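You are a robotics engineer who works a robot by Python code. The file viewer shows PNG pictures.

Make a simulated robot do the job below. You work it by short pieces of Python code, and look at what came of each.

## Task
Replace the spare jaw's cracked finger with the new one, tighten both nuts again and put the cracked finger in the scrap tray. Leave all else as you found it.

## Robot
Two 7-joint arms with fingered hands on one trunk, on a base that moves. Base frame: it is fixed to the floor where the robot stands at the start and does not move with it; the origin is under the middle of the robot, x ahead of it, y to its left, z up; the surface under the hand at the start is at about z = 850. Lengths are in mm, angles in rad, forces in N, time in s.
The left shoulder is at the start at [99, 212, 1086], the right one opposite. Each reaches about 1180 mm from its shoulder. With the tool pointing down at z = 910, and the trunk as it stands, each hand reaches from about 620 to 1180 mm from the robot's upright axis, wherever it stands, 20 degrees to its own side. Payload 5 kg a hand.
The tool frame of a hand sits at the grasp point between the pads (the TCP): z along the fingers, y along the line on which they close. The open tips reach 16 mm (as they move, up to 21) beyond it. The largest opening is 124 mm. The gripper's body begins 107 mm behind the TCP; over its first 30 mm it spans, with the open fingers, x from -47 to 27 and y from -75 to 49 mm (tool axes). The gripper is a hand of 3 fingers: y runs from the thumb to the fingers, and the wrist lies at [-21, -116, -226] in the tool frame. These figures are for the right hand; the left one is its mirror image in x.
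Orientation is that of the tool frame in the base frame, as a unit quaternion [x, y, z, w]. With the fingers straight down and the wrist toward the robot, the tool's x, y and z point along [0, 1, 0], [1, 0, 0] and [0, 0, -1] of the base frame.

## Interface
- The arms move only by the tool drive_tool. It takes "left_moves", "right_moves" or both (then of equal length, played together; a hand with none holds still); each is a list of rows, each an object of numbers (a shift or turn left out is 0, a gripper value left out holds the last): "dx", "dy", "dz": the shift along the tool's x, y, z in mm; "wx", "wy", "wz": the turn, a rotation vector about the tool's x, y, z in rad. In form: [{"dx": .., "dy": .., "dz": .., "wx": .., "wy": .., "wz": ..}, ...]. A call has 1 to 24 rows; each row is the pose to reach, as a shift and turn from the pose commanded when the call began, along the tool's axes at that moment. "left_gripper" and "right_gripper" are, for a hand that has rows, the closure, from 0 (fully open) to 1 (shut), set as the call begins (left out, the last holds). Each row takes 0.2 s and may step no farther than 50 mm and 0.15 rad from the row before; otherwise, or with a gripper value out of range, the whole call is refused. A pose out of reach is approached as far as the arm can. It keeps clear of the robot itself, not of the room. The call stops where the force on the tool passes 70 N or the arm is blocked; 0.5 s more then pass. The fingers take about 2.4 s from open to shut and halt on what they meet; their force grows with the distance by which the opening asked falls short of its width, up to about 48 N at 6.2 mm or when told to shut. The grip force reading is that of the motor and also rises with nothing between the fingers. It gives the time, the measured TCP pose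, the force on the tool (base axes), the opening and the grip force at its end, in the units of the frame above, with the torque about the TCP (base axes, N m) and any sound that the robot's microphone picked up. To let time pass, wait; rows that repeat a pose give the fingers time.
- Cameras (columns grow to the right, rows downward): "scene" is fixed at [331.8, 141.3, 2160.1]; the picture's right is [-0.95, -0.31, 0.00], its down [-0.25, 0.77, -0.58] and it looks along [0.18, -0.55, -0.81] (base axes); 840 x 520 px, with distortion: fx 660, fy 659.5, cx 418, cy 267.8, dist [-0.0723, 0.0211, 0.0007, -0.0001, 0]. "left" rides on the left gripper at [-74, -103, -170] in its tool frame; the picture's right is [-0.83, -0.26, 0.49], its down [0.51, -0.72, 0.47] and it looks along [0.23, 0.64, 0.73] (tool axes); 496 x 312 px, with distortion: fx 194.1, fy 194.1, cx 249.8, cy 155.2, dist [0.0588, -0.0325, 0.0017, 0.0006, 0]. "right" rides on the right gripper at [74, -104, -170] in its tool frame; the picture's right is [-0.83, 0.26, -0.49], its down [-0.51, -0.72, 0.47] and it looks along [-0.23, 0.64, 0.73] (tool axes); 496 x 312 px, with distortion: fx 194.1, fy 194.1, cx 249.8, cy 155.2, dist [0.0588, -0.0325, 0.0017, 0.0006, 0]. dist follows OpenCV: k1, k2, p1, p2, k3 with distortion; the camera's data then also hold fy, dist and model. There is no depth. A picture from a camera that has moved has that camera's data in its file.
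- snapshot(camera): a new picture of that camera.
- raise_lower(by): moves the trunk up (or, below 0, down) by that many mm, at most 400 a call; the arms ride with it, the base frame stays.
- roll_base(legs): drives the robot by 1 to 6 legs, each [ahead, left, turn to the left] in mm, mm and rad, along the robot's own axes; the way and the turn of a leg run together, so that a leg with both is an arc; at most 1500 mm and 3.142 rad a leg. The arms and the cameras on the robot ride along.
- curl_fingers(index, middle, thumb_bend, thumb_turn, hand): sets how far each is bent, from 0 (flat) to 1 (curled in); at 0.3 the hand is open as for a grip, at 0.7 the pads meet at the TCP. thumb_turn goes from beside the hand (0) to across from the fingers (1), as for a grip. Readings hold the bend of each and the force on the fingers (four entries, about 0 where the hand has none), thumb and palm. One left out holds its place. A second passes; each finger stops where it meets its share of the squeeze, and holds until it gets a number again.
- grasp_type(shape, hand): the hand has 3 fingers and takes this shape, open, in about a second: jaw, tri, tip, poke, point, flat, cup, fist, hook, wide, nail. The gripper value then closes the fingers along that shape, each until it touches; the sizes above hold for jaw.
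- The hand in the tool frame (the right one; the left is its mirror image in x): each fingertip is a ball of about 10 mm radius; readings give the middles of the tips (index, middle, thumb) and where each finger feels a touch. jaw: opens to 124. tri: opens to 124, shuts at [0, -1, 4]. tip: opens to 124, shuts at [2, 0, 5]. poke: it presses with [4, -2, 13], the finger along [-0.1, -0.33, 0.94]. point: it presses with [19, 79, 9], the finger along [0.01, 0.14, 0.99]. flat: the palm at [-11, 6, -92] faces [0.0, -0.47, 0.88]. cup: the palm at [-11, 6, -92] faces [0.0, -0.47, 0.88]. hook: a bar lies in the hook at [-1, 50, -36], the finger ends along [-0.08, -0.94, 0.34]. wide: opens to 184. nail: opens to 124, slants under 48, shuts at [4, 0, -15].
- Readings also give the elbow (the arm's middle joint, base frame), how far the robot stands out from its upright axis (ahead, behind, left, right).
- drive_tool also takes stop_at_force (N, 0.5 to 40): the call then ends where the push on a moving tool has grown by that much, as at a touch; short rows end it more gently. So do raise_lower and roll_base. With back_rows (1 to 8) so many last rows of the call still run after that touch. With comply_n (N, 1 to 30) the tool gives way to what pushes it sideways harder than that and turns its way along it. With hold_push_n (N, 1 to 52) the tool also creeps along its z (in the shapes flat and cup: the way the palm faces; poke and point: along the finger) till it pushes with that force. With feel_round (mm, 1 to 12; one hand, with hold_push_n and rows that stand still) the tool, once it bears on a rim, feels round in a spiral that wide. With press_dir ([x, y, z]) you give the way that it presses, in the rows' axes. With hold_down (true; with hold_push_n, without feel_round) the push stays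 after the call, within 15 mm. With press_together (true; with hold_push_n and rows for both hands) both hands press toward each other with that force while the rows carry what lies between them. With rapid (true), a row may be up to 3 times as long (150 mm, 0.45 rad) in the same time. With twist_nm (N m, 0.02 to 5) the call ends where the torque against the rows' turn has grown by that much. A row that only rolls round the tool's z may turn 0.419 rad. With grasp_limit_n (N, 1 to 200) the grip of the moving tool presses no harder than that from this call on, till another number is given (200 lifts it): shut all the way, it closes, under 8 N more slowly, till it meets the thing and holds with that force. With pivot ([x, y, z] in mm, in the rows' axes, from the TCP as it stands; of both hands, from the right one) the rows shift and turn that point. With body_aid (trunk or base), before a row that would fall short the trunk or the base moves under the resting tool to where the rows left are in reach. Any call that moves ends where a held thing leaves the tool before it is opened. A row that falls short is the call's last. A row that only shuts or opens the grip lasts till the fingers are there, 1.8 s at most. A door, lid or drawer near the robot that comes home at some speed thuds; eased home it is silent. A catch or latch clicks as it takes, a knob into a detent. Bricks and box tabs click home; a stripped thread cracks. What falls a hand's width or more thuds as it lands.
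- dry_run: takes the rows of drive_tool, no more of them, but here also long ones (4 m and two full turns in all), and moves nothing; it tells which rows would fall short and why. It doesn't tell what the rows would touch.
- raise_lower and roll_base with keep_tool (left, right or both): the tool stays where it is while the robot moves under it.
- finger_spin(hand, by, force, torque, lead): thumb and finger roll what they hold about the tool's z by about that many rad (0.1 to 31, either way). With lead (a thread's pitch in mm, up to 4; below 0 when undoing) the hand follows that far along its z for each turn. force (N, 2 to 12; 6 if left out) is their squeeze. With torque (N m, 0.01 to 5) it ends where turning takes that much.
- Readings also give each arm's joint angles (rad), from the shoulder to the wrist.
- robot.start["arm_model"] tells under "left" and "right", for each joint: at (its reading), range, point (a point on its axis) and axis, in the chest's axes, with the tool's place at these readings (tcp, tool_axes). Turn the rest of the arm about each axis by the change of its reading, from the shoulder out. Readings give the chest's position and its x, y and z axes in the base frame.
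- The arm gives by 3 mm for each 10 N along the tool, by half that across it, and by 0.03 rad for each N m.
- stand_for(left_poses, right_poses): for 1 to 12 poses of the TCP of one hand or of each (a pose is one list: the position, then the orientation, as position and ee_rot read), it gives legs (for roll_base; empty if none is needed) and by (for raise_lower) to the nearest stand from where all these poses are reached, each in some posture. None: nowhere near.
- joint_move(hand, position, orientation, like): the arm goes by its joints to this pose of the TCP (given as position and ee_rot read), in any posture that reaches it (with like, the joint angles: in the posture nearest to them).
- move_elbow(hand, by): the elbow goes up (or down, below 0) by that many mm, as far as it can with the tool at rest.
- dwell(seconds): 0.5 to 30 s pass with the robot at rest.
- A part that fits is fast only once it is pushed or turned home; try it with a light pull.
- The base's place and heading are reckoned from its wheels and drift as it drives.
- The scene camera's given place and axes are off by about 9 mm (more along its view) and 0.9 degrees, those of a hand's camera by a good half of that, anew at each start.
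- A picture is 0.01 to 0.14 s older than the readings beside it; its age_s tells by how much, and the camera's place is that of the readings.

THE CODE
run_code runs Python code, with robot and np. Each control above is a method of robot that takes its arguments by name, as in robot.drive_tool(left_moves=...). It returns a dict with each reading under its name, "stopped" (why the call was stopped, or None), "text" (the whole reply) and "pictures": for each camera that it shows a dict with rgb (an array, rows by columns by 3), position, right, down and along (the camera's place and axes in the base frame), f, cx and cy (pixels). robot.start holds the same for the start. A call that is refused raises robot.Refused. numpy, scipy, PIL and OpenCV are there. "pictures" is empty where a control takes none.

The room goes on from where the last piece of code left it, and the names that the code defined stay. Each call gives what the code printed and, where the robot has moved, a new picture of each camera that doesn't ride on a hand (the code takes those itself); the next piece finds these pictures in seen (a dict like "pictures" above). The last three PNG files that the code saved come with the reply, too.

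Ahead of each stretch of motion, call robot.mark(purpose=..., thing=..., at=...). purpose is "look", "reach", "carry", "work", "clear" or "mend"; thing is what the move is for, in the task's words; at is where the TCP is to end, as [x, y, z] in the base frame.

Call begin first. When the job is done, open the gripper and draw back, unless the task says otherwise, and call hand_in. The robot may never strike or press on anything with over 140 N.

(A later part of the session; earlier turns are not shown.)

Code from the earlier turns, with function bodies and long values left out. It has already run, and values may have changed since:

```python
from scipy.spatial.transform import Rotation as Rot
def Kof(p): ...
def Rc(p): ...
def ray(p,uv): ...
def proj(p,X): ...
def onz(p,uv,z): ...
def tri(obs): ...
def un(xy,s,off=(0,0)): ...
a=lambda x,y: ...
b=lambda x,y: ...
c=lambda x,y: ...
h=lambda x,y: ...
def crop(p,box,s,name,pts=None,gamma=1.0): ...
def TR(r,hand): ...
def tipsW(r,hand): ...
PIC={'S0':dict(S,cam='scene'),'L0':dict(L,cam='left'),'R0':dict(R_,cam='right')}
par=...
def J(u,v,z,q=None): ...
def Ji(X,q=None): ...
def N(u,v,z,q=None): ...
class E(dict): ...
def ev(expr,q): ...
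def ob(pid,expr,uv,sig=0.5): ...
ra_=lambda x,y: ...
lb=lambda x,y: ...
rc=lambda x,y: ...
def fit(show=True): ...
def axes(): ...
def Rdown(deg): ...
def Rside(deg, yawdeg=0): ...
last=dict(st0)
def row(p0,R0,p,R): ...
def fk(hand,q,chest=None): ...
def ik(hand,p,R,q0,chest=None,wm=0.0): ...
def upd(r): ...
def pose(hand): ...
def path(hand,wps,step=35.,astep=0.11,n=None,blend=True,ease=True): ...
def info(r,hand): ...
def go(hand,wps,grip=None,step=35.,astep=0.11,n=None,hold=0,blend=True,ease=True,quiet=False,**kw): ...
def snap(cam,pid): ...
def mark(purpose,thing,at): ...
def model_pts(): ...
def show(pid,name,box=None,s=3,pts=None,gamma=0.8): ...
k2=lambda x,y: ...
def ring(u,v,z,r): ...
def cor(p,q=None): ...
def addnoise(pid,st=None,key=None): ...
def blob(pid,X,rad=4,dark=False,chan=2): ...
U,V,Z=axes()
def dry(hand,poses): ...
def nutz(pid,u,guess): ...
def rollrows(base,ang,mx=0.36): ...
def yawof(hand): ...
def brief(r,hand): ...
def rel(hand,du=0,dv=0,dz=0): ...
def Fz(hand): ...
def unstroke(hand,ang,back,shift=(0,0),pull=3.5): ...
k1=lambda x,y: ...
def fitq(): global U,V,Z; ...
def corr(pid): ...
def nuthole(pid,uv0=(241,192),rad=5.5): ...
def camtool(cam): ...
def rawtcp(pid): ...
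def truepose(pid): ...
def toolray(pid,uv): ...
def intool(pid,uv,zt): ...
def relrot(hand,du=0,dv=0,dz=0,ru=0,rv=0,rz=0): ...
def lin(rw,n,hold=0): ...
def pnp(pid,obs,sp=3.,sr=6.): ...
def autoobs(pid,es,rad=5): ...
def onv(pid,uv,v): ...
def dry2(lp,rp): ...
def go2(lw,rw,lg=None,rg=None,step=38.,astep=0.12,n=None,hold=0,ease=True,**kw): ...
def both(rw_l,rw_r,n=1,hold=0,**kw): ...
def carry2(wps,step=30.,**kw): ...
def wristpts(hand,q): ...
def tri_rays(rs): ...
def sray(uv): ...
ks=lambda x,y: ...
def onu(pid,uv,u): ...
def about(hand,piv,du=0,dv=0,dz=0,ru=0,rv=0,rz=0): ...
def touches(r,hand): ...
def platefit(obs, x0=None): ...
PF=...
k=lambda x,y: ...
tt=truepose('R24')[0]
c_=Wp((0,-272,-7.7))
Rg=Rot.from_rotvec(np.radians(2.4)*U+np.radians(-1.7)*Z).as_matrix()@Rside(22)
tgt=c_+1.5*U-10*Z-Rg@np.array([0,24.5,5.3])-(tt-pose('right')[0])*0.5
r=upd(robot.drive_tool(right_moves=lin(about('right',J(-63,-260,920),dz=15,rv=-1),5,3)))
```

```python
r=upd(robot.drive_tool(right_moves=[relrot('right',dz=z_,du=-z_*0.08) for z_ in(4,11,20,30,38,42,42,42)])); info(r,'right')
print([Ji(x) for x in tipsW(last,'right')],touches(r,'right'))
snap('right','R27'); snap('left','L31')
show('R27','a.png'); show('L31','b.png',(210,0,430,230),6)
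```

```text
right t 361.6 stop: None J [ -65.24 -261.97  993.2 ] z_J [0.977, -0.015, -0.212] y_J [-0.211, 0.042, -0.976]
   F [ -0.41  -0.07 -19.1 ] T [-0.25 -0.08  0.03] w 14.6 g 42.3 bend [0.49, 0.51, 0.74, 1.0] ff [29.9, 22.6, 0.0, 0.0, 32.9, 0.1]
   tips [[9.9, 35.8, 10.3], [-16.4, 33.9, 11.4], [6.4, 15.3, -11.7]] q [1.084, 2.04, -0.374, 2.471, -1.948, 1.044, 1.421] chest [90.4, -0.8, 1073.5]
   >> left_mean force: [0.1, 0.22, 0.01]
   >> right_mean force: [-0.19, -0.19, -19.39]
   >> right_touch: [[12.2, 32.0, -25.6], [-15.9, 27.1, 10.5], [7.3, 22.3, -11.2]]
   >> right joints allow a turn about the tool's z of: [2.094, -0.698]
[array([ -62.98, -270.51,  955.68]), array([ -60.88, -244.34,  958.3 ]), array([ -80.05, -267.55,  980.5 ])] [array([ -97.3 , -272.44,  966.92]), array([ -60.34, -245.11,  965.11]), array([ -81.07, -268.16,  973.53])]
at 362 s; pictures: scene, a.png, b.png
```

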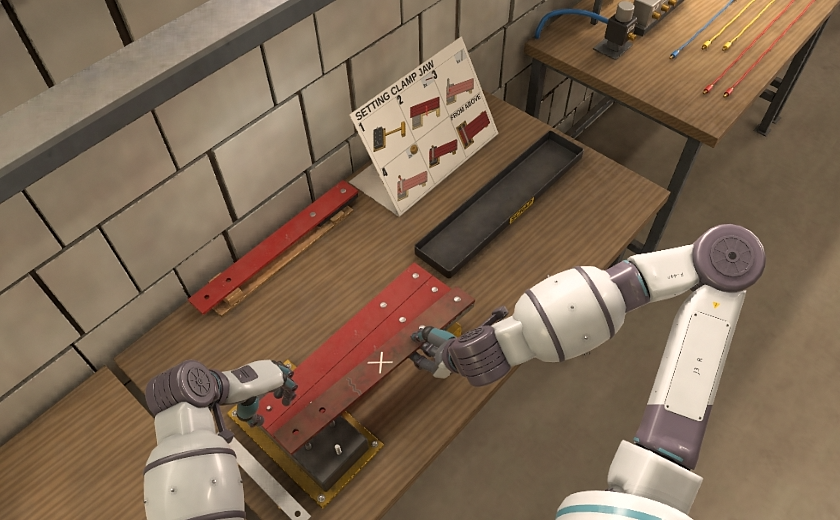

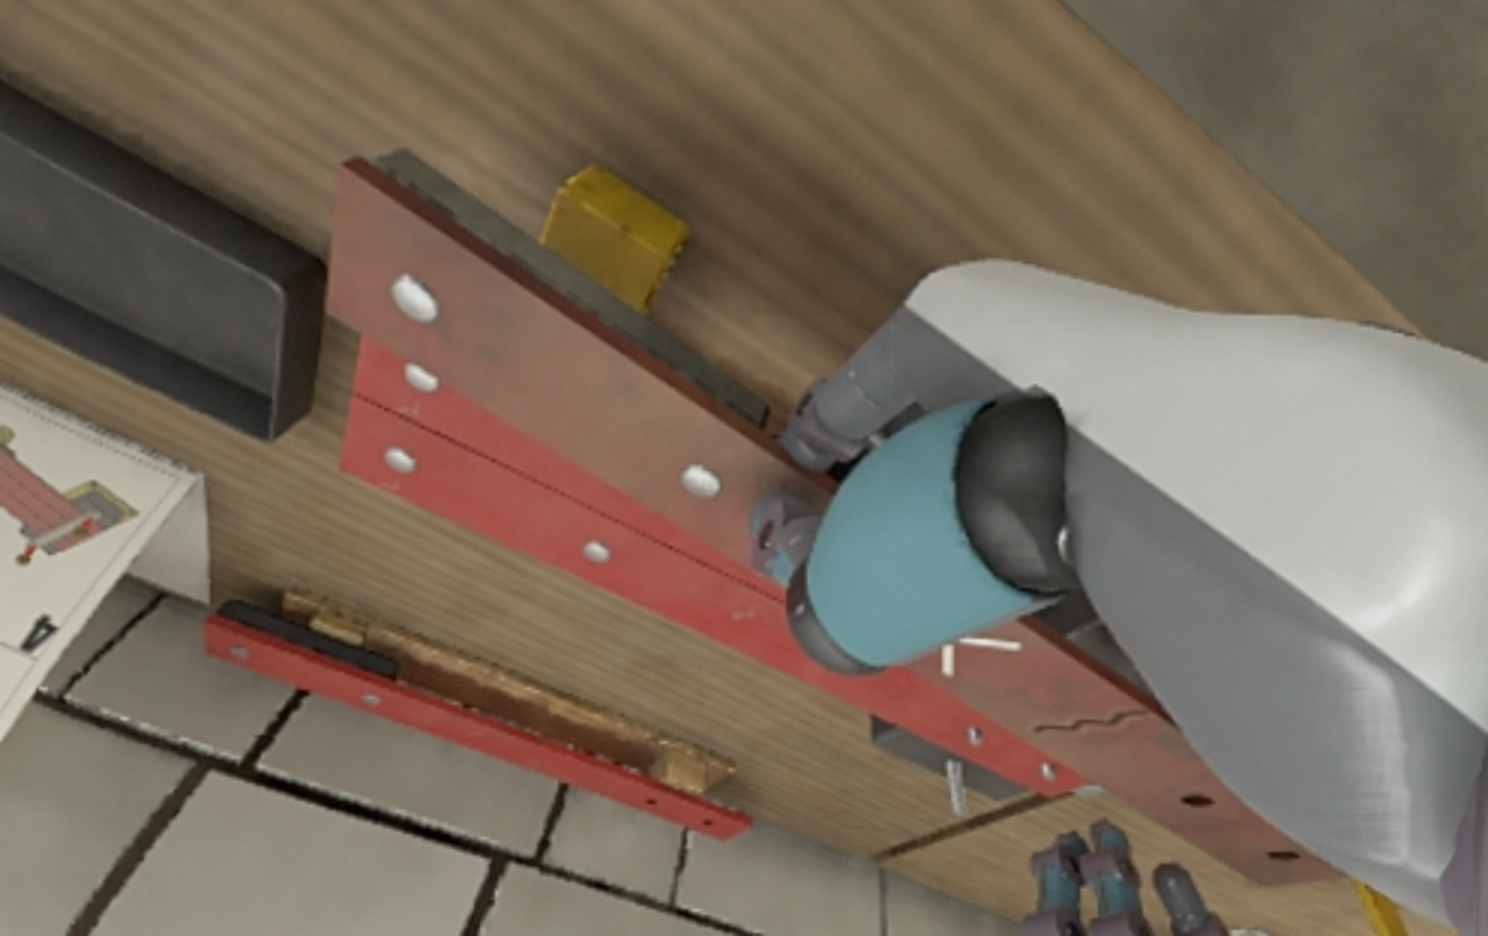

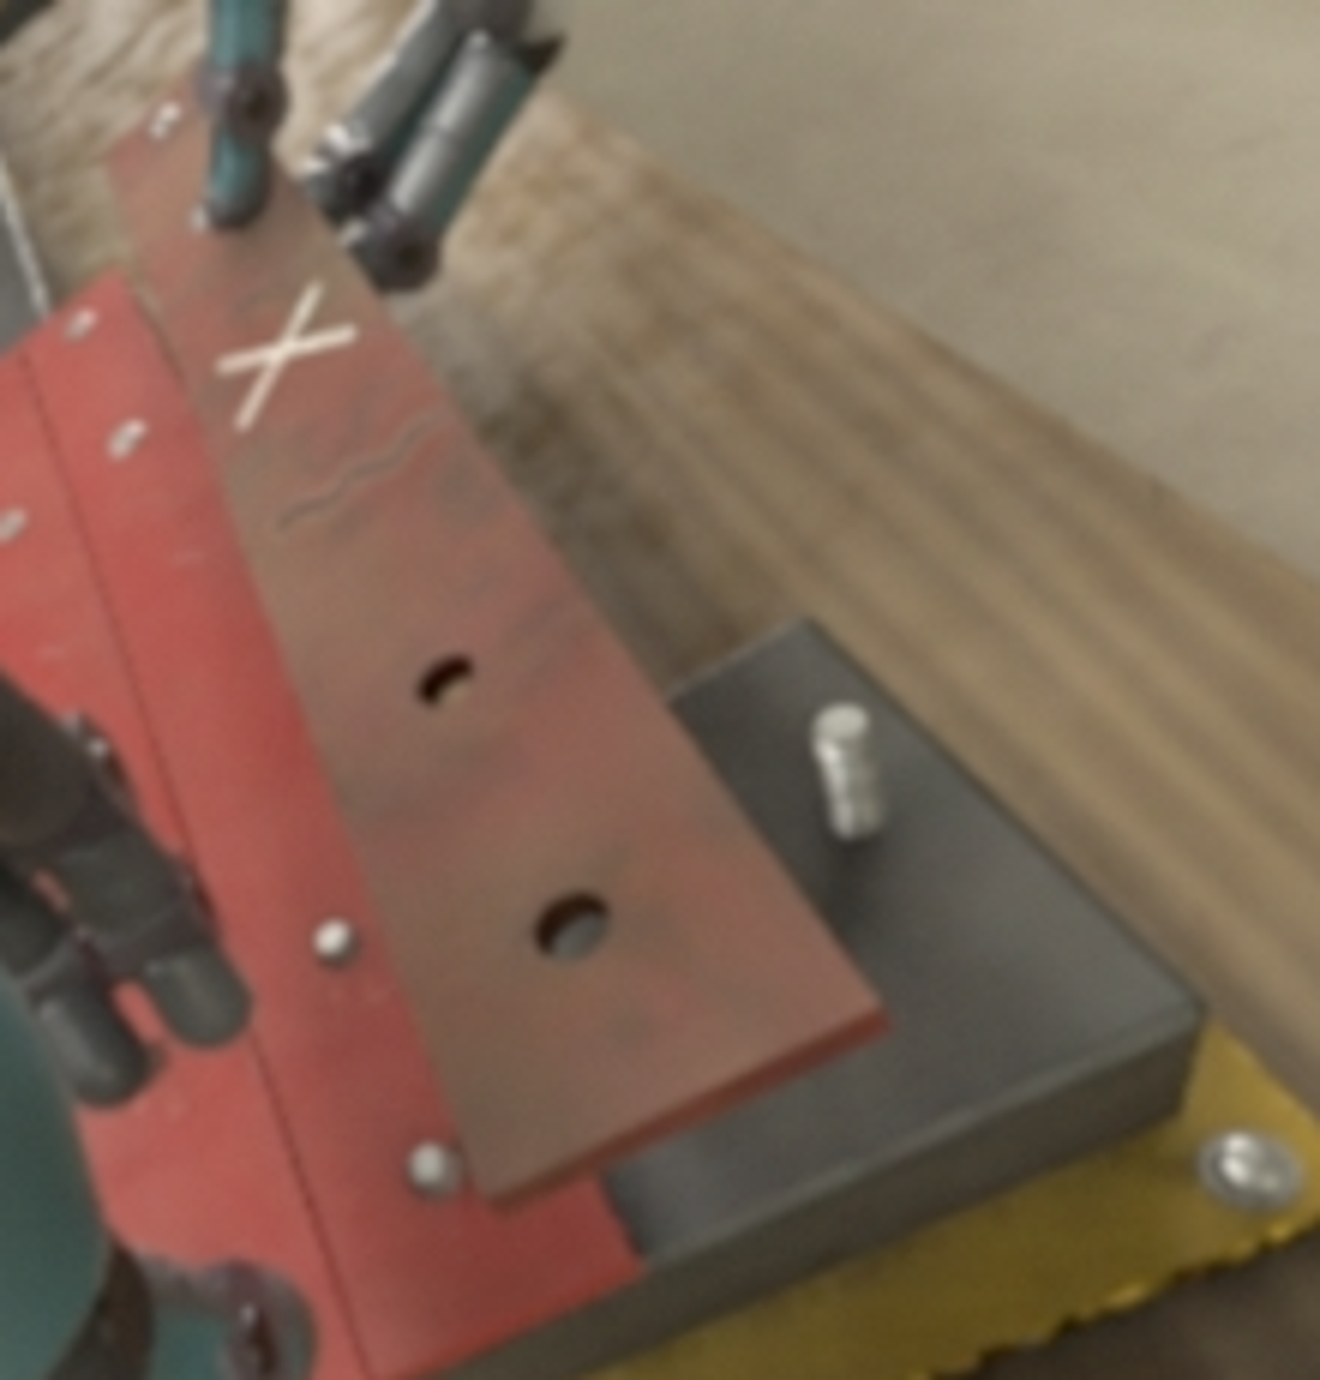

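```python
import inspect
snap('scene','S6')
print({k:round(float(v),1) for k,v in par.items() if not k.startswith('n') or k=='nz'})
show('S6','s6.png',s=2)
show('R27','r27.png',s=3)
show('L31','l31.png',s=3)
```

```text
{'ox': 744.9, 'oy': -293.6, 'yaw': -0.4, 'zf': 917.7, 'zb': 908.2, 'zbar': 931.1, 'znut': 952.6, 'zpin': 922.2, 'zpl': 858.4, 's': 112.0, 'w': 59.0, 'd': 32.6, 'v0': 65.9, 'v1': -440.2, 'ra': -305.8, 'rb': -413.5, 'zr': 918.5, 'bu': 133.0, 'bv': 65.2, 'barL': 134.3, 'barW': 15.3, 'pu': 149.4, 'pv': 91.8, 'su': 135.2, 'sv': 79.8, 'zs': 858.7, 'nz': 897.8, 'hw': 29.1, 'zt': 850.0, 'scene0': 0.7, 'scene1': -1.5, 'scene2': -10.3, 'scene3': -0.0, 'scene4': 0.0, 'scene5': -0.0, 'left0': 3.0, 'left1': 2.9, 'left2': 5.7, 'left3': 0.0, 'left4': -0.0, 'left5': 0.0, 'right0': -0.5, 'right1': 2.4, 'right2': 2.5, 'right3': 0.0, 'right4': 0.0, 'right5': 0.0, 'bv2': 57.0, 'sv2': 71.7, 'pv2': 83.3, 'dv': 0.0, 'xu': -59.8, 'xv': -186.3, 'L0_0': -0.0, 'L0_1': 0.1, 'L0_2': -0.0, 'L0_3': -0.1, 'L0_4': 0.2, 'L0_5': -0.8, 'R0_0': -0.1, 'R0_1': 0.0, 'R0_2': 0.1, 'R0_3': -0.1, 'R0_4': 0.6, 'R0_5': 0.9, 'L1_0': 0.2, 'L1_1': 1.7, 'L1_2': -0.0, 'L1_3': -0.6, 'L1_4': 0.3, 'L1_5': 1.8, 'L2_0': -0.1, 'L2_1': 0.1, 'L2_2': -0.1, 'L2_3': 0.2, 'L2_4': 0.4, 'L2_5': -0.9, 'L3_0': 0.1, 'L3_1': -0.8, 'L3_2': 0.4, 'L3_3': 0.9, 'L3_4': 0.1, 'L3_5': -0.9, 'L6_0': 0.1, 'L6_1': 0.2, 'L6_2': -0.1, 'L6_3': 0.2, 'L6_4': -0.3, 'L6_5': -0.1, 'zpt': 923.9, 'zst': 943.2, 'au': -90.8, 'av': 133.5, 'az': 871.7, 'L7b_0': -1.2, 'L7b_1': 0.1, 'L7b_2': 0.5, 'L7b_3': 0.3, 'L7b_4': -0.4, 'L7b_5': -1.0, 'L8_0': -0.4, 'L8_1': -0.6, 'L8_2': -1.1, 'L8_3': -0.3, 'L8_4': -0.6, 'L8_5': 1.0, 'R9_0': -0.0, 'R9_1': 0.0, 'R9_2': 0.0, 'R9_3': 0.0, 'R9_4': -0.0, 'R9_5': 0.0, 'R10_0': 0.0, 'R10_1': -0.0, 'R10_2': -0.0, 'R10_3':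 0.0, 'R10_4': -0.0, 'R10_5': 0.0, 'L16_0': 0.0, 'L16_1': -0.0, 'L16_2': 0.0, 'L16_3': 0.0, 'L16_4': -0.0, 'L16_5': 0.0, 'L15_0': -0.0, 'L15_1': -0.0, 'L15_2': -0.0, 'L15_3': 0.0, 'L15_4': -0.0, 'L15_5': 0.0, 'L13_0': 0.0, 'L13_1': -0.2, 'L13_2': 0.3, 'L13_3': -0.3, 'L13_4': -0.5, 'L13_5': -1.2, 'L12_0': 0.7, 'L12_1': 0.0, 'L12_2': 0.1, 'L12_3': -1.8, 'L12_4': 0.2, 'L12_5': 2.1, 'L14_0': -0.5, 'L14_1': -0.3, 'L14_2': 0.2, 'L14_3': -0.4, 'L14_4': 0.0, 'L14_5': -0.0, 'cu': 44.2, 'cv': 133.6, 'R12_0': 0.4, 'R12_1': 0.0, 'R12_2': -0.3, 'R12_3': -0.2, 'R12_4': -0.6, 'R12_5': 0.2, 'L18_0': 0.8, 'L18_1': 0.3, 'L18_2': -0.1, 'L18_3': -0.1, 'L18_4': -0.4, 'L18_5': 0.8, 'R19_0': -0.1, 'R19_1': -0.2, 'R19_2': 0.1, 'R19_3': 0.5, 'R19_4': -0.3, 'R19_5': -1.2, 'L24_0': -0.2, 'L24_1': -0.1, 'L24_2': -0.7, 'L24_3': 1.1, 'L24_4': -1.0, 'L24_5': 0.2, 'R22_0': 2.1, 'R22_1': 0.6, 'R22_2': 1.3, 'R22_3': 1.0, 'R22_4': -1.2, 'R22_5': -2.6, 'L27_0': 0.5, 'L27_1': 0.2, 'L27_2': 0.2, 'L27_3': 1.7, 'L27_4': -0.7, 'L27_5': 1.3, 'R23_0': 0.9, 'R23_1': -0.3, 'R23_2': 1.6, 'R23_3': -0.2, 'R23_4': -1.2, 'R23_5': -3.8, 'L28_0': 0.7, 'L28_1': 0.4, 'L28_2': 0.0, 'L28_3': 1.5, 'L28_4': -0.3, 'L28_5': 1.3, 'R24_0': 1.4, 'R24_1': -1.7, 'R24_2': 0.7, 'R24_3': -0.0, 'R24_4': -1.0, 'R24_5': -2.0, 'L29_0': 0.0, 'L29_1': -0.1, 'L29_2': 0.2, 'L29_3': 0.3, 'L29_4': -0.3, 'L29_5': 1.7}
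at 362 s; pictures: s6.png, r27.png, l31.png
```

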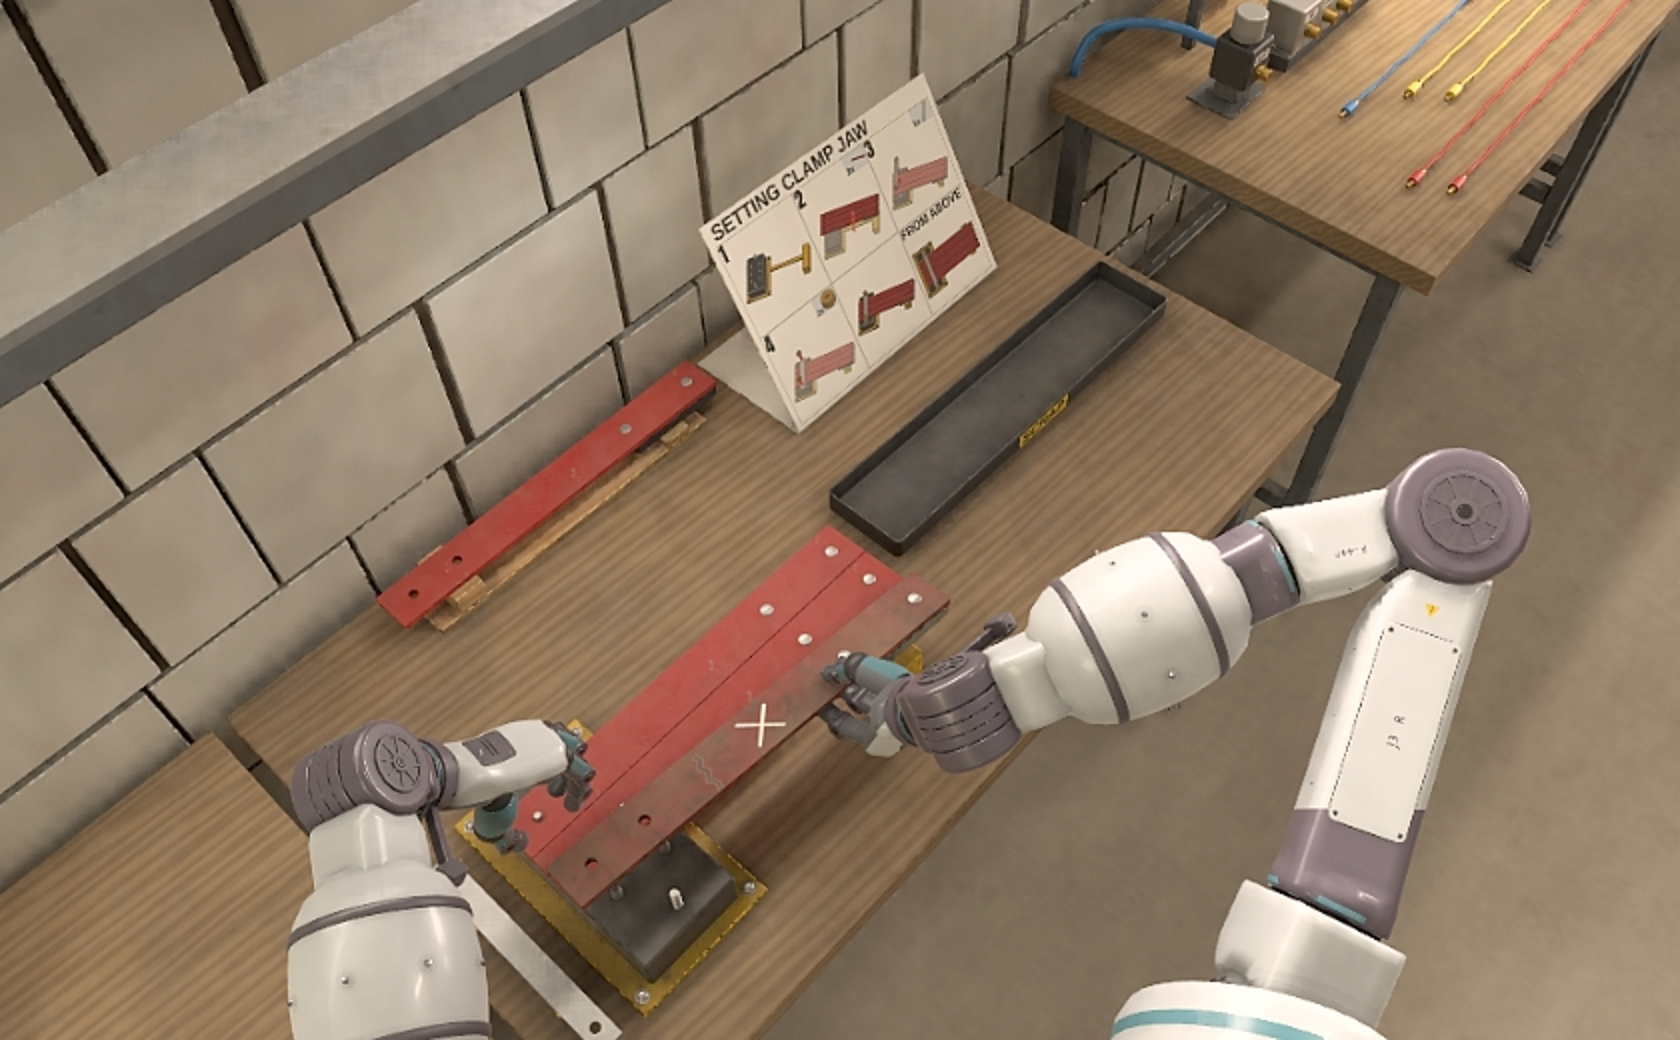

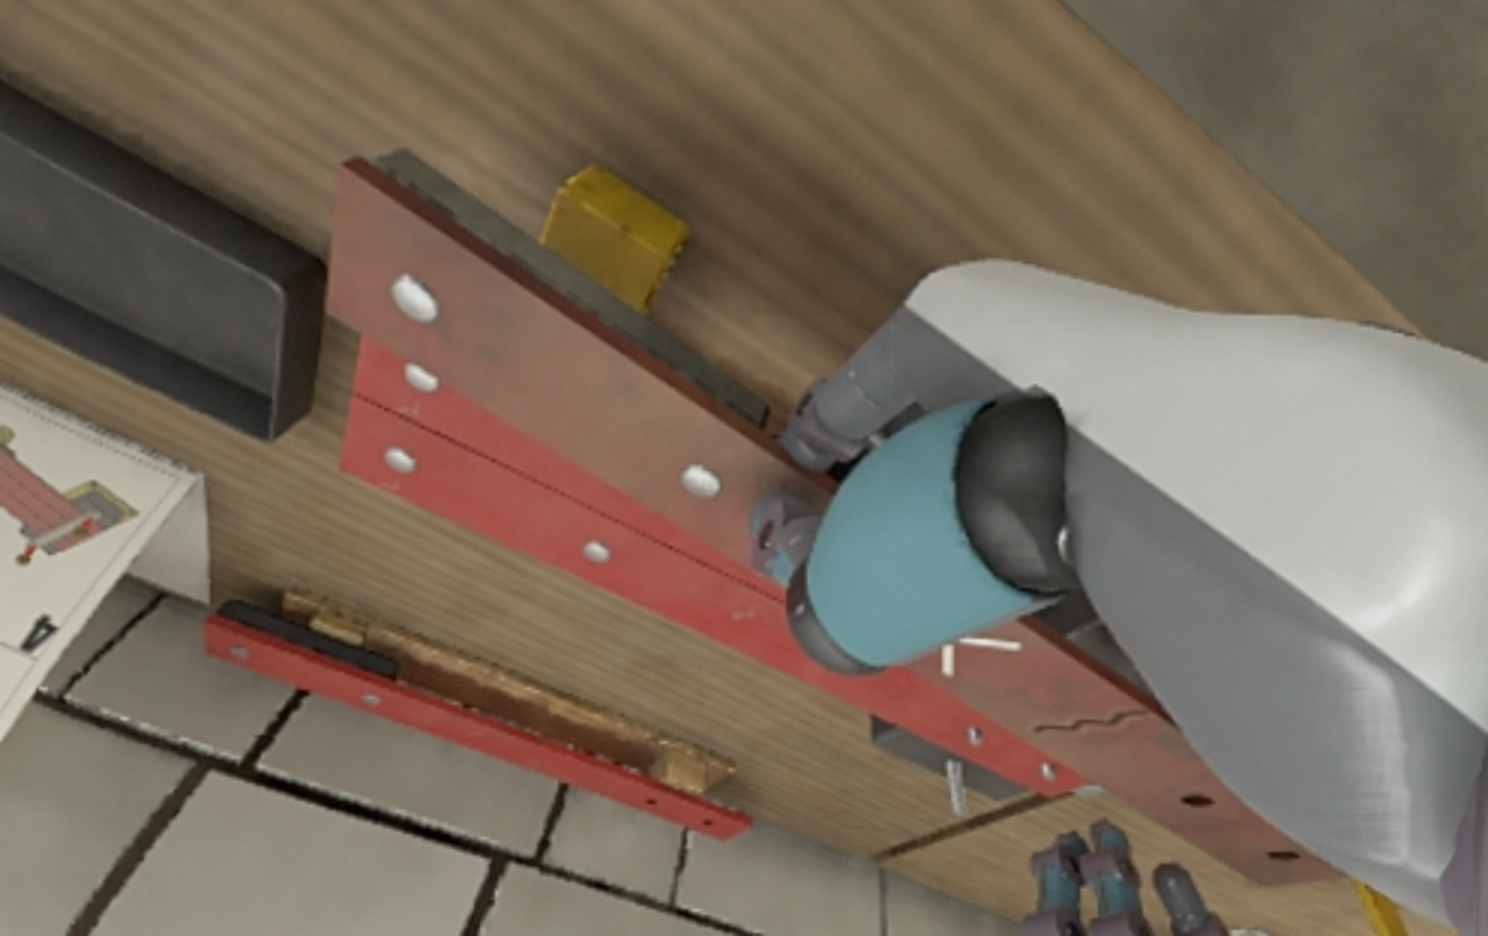

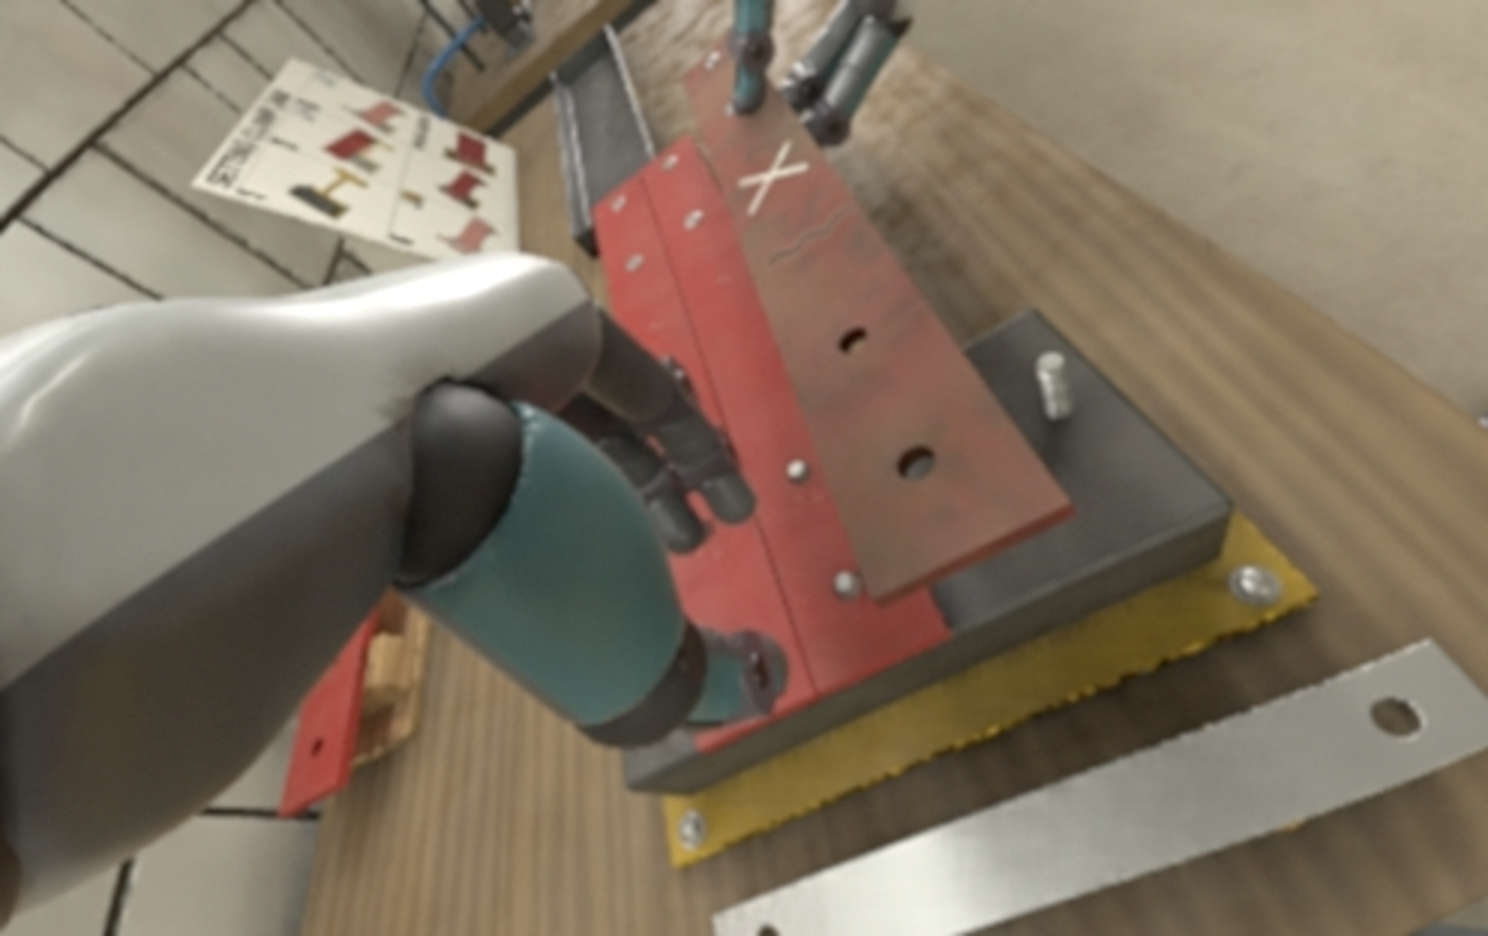

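```python
show('S6','a.png',box=(400,210,500,290),s=12,gamma=0.5)
show('S6','b.png',box=(510,115,610,195),s=12,gamma=0.5)
show('R27','c.png',box=(0,20,140,170),s=7,gamma=0.5)
```

```text
at 362 s; pictures: a.png, b.png, c.png
```

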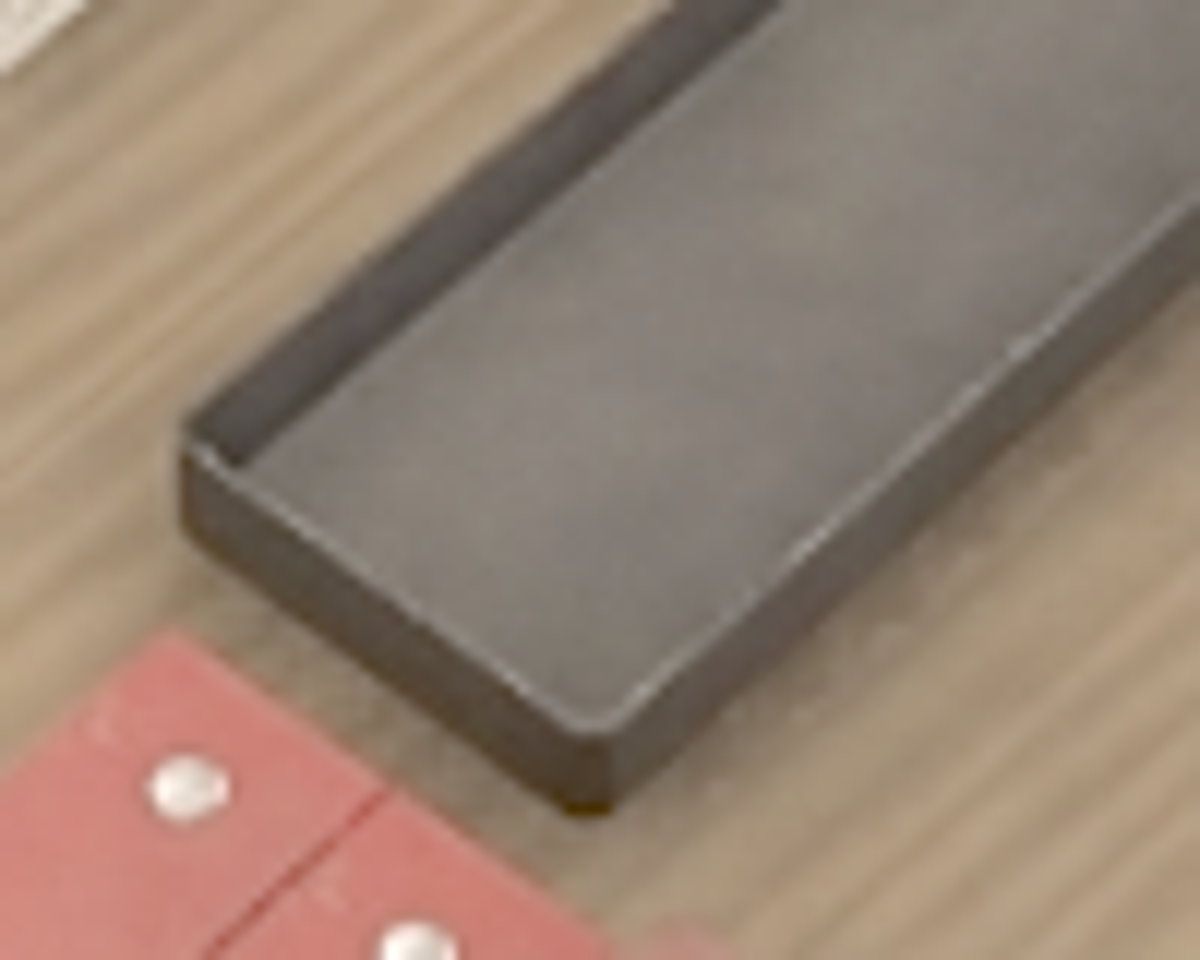

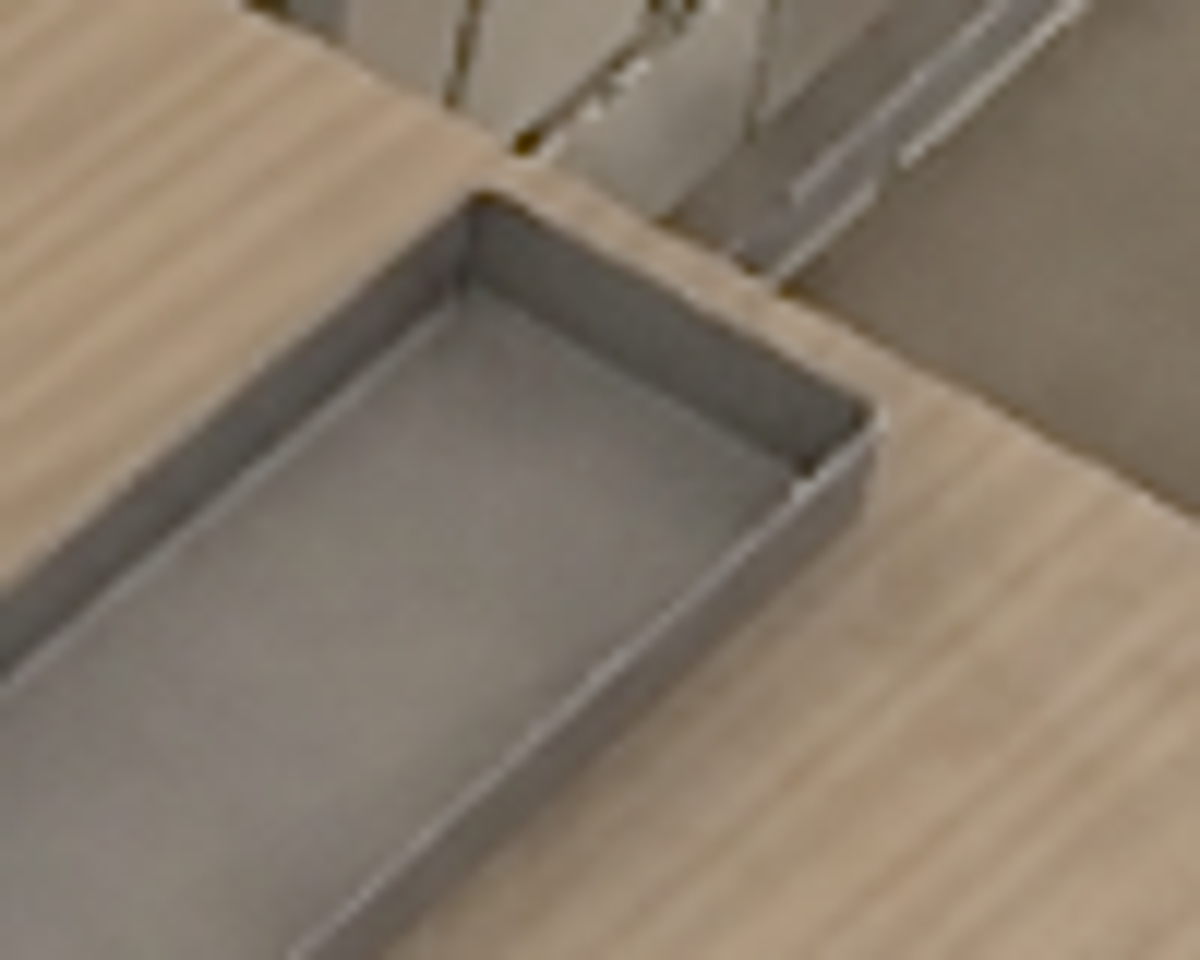

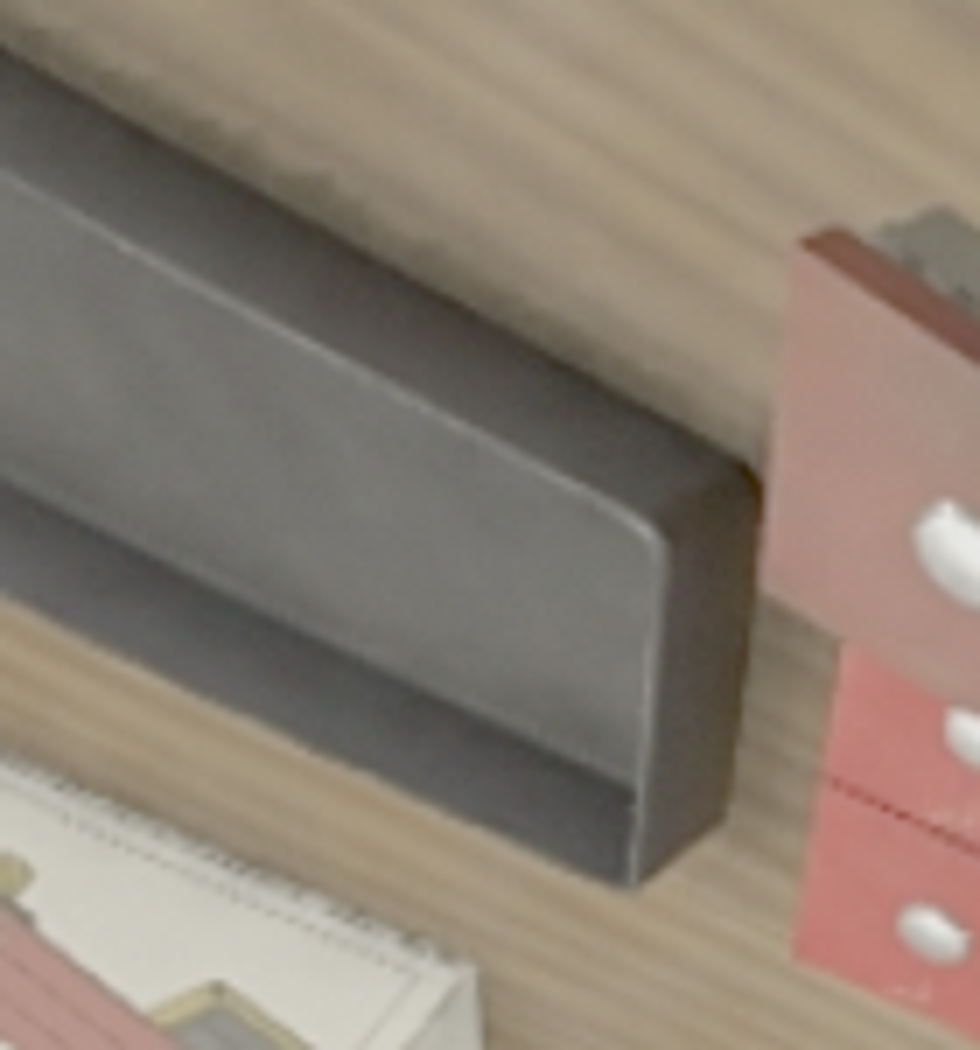

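```python
A_=lambda x,y:un((x,y),12,(400,210)); B_=lambda x,y:un((x,y),12,(510,115)); C_=lambda x,y:un((x,y),7,(0,20))
S=cor(PIC['S6']); Rr=cor(PIC['R27'])
def tri(obs):
    Am=np.zeros((3,3));bm=np.zeros(3)
    for p,uv in obs:
        o,d=ray(p,uv); d=d/np.linalg.norm(d); M=np.eye(3)-np.outer(d,d); Am+=M; bm+=M@o
    X=np.linalg.solve(Am,bm); return X,[np.round(proj(p,X)[0]-uv,1) for p,uv in obs]
for nm,s_,r_ in [('rim near',A_(592,742),C_(668,535)),('rim far',A_(178,432),C_(634,888)),('foot near',A_(592,828),C_(766,478)),('foot far',A_(178,525),C_(725,822))]:
    X,res=tri([(S,s_),(Rr,r_)]); print(nm,Ji(X),res)
for z in (878,880,882):
    print(z,[Ji(onz(S,uv,z)).round(0).tolist() for uv in (A_(592,742),A_(178,432),B_(484,186),B_(892,412))])
print('floor corner',Ji(onz(S,B_(465,285),853)))
x,Wp=platefit([('R27',PF['ra'],h(700,481)),('R27',PF['rb'],h(415,298)),('R27',PF['ha'],h(1283,856)),('R27',PF['hb'],h(1197,801)),('R27',PF['tipN'],h(343,165)),('R27',PF['tipF'],h(326,313)),
 ('L31',PF['ha'],h(915,462)),('L31',PF['hb'],h(852,341)),('L31',PF['X'],h(773,177)),('L31',PF['rootN'],h(1073,506)),('L31',PF['rootF'],h(875,597)),('L31',PF['rb'],h(711,61))],[-65,-200,970,0,0,0])
info({'text':''},'right')
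```

```text
rim near [  23.96 -494.78  881.01] [array([-0.1,  0.1]), array([-0.4, -0.1])]
rim far [ 139.96 -498.61  879.74] [array([-0.3,  0.3]), array([-0.7, -0.1])]
foot near [  23.7  -495.45  850.43] [array([-0.1,  0.2]), array([-0.5, -0.1])]
foot far [ 140.09 -497.69  848.55] [array([-0.3,  0.4]), array([-0.7, -0.1])]
878 [[25.0, -497.0, 878.0], [141.0, -501.0, 878.0], [132.0, -1069.0, 878.0], [16.0, -1069.0, 878.0]]
880 [[24.0, -496.0, 880.0], [140.0, -500.0, 880.0], [131.0, -1067.0, 880.0], [15.0, -1067.0, 880.0]]
882 [[24.0, -495.0, 882.0], [139.0, -498.0, 882.0], [130.0, -1065.0, 882.0], [14.0, -1065.0, 882.0]]
floor corner [  128.95 -1062.27   853.  ]
plate [ -63.08 -190.69  976.11    3.76    4.98   -2.95] sd [0.21 0.19 0.25 0.06 0.59 0.06] maxres px 1.85
  hole a [-50.5   41.06 990.81] hole b [-54.02 -23.83 986.7 ] tip [ -76.08 -430.04  960.93]
right t 361.6 stop: None J [ -65.24 -261.97  993.2 ] z_J [0.977, -0.015, -0.212] y_J [-0.211, 0.042, -0.976]
   F [ -0.41  -0.07 -19.1 ] T [-0.25 -0.08  0.03] w 14.6 g 42.3 bend [0.49, 0.51, 0.74, 1.0] ff [29.9, 22.6, 0.0, 0.0, 32.9, 0.1]
   tips [[9.9, 35.8, 10.3], [-16.4, 33.9, 11.4], [6.4, 15.3, -11.7]] q [1.084, 2.04, -0.374, 2.471, -1.948, 1.044, 1.421] chest [90.4, -0.8, 1073.5]
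at 362 s; pictures: none, as the robot has not moved
```

```python
p0,R0=pose('right')
Rp0=np.c_[U,V,Z]@Rot.from_rotvec(np.radians(x[3:])).as_matrix(); Pp0=J(*x[:3])   # plate frame (origin: top centre, v=-200)
inh_R=R0.T@Rp0; inh_p=R0.T@(Pp0-p0)
def tcp_for(u,v,z,ru,rv,rz,vref=-272,ih=None):
    iR,ip=ih or (inh_R,inh_p)
    Rp=np.c_[U,V,Z]@(Rot.from_euler('z',rz,degrees=True)*Rot.from_euler('x',ru,degrees=True)*Rot.from_euler('y',rv,degrees=True)).as_matrix()
    Pp=J(u,v,z)-Rp@np.array([0,vref+200,0]); R=Rp@iR.T
    return Pp-R@ip,R
print('plate in tool',inh_p,inh_R.round(3))
for phi in (5,20,30,40,50,60):
    p,R=tcp_for(100,-850,890,-1,phi,-0.9)
    print(phi,Ji(p).round(0),dry('right',[tcp_for(-60,-450,965,2,5,-2),tcp_for(95,-850,965,0,5,-1),(p,R)]))
pp=[]
pc=PIC['L31']
for y in (0,20,40,60,80):
    for z in (20,0,-20,-40,-60,-80,-100): pp.append(p0+R0@np.array([-16,y,z]))
show('L31','a.png',box=(230,0,330,70),s=12,pts=np.array(pp),gamma=0.7)
for pid in ['L22','L23','L24','L25','L26','L27','L28','L29','L30']:
    st=PIC[pid]['st']; print(pid,Ji(np.array(st['right_position'])).round(0),st['right_bend'],st['right_fingertips'])
```

```text
plate in tool [-70.62  19.22   4.67] [[ 0.03 -1.    0.03]
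 [-0.13 -0.03 -0.99]
 [ 0.99  0.03 -0.13]]
5 [ 102. -848.  912.] every row is in reach
20 [ 107. -848.  910.] every row is in reach
30 [ 111. -848.  909.] every row is in reach
40 [ 114. -848.  907.] every row is in reach
50 [ 116. -848.  904.] right hand would fall short: row 3 (row 3: the arm is stretched; short by 19.0 mm and 0.175 rad; no clear posture reaches the last pose from here; it does with the base 0.0 mm ahead and -200.0 to the left; it does with the tool turned by [-0.436, -0.227, -0.192] rad about the base axes; with body_aid the robot looks for a place from which the rows are in reach)
60 [ 119. -848.  901.] right hand would fall short: row 3 (row 3: the arm is stretched; short by 32.0 mm and 0.349 rad; no clear posture reaches the last pose from here; it does with the base 0.0 mm ahead and -200.0 to the left; with body_aid the robot looks for a place from which the rows are in reach)
L22 [ 88. 134. 969.] [0.57, 0.57, 0.56, 1.0] [[9.0, 29.8, 5.3], [-16.5, 29.7, 5.5], [0.8, -31.7, 2.5]]
L23 [-151. -196. 1011.] [0.57, 0.57, 0.8, 1.0] [[9.0, 29.8, 5.3], [-16.3, 31.2, 5.3], [7.4, 13.6, -7.8]]
L24 [-109. -207.  925.] [0.57, 0.57, 0.62, 1.0] [[9.0, 29.8, 5.3], [-16.3, 31.2, 5.3], [1.4, -22.9, 4.0]]
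L25 [ -50. -209.  932.] [0.53, 0.56, 0.71, 1.0] [[9.4, 35.7, 7.7], [-16.1, 29.2, 9.0], [8.0, 12.7, -11.1]]
L26 [ -51. -209.  939.] [0.52, 0.53, 0.74, 1.0] [[8.0, 34.7, 7.8], [-16.2, 32.0, 10.4], [8.0, 17.6, -15.0]]
L27 [ -53. -207.  958.] [0.51, 0.54, 0.75, 1.0] [[8.1, 37.4, 6.0], [-15.8, 30.6, 10.3], [8.9, 19.0, -14.8]]
L28 [ -58. -206.  984.] [0.5, 0.55, 0.76, 1.0] [[7.2, 39.0, 8.1], [-15.9, 29.2, 9.3], [10.8, 20.5, -15.6]]
L29 [ -55. -195.  944.] [0.49, 0.49, 0.64, 1.0] [[7.6, 42.2, 4.9], [-15.2, 41.7, 5.0], [-0.7, -19.2, 3.7]]
L30 [ -59. -263.  947.] [0.5, 0.51, 0.74, 1.0] [[10.2, 34.6, 10.1], [-16.4, 33.9, 11.4], [6.4, 15.0, -10.7]]
at 362 s; pictures: scene, a.png
```

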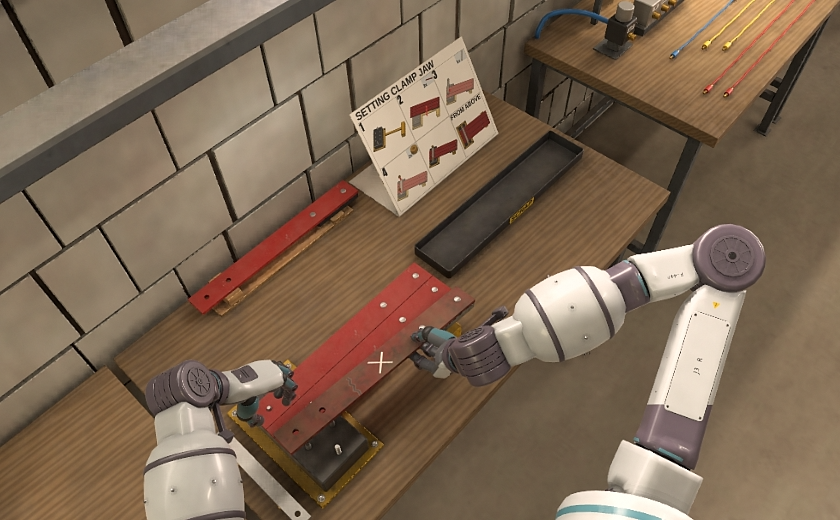

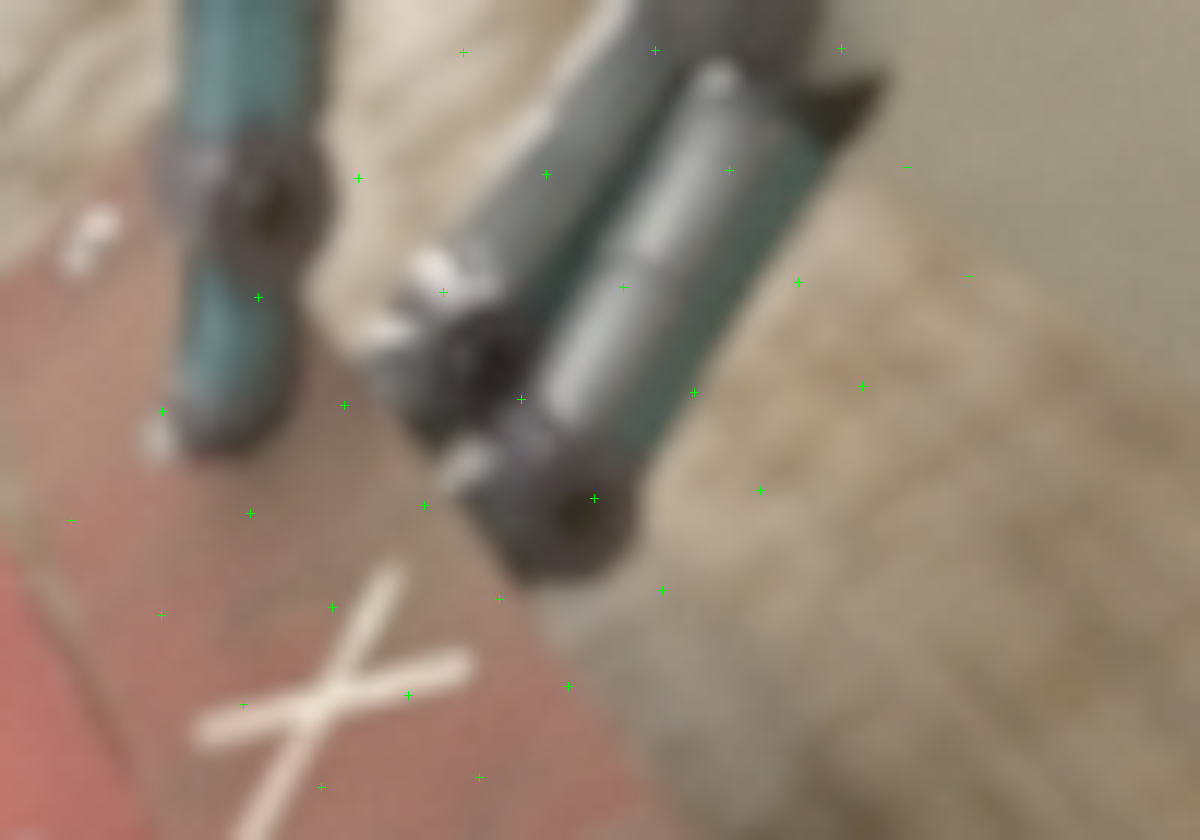

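```python
wps=[tcp_for(-55,-420,978,2.5,7,-2.5),tcp_for(62,-765,966,0,17,-1.3),tcp_for(98,-851,926,-1,30,-0.9)]
rows=path('right',wps,n=24)
print(robot.dry_run(right_moves=rows)['text'].split('\n')[0])
mark('carry','cracked finger',tcp_for(100,-851,888,-1.5,38,-0.9)[0])
r=go('right',wps,n=24)
snap('right','R28'); snap('scene','S7'); snap('left','L32')
show('R28','a.png',s=3); show('S7','b.png',box=(380,100,640,300),s=5); show('L32','c.png',box=(150,0,290,100),s=8)
```

```text
every row is in reach
right t 368.8 stop: None J [ 111.59 -850.    939.5 ] z_J [0.796, 0.01, -0.605] y_J [-0.605, -0.037, -0.796]
   F [  0.57   0.92 -19.7 ] T [-0.18 -0.29  0.  ] w 14.7 g 41.6 bend [0.49, 0.51, 0.75, 1.0] ff [30.0, 20.1, 0.0, 0.0, 33.5, 0.0]
   tips [[8.7, 35.2, 10.0], [-15.3, 33.1, 11.8], [7.7, 15.6, -11.5]] q [-0.97, 1.627, 2.058, 0.663, -1.808, 1.573, -0.492] chest [90.1, -2.7, 1069.9]
   >> right_touch: [[12.3, 32.8, -26.0], [-14.6, 27.1, 10.6], [6.9, 23.2, -11.6]]
   >> right joints allow a turn about the tool's z of: [0.349, -3.491]
at 369 s; pictures: scene, a.png, b.png, c.png
```

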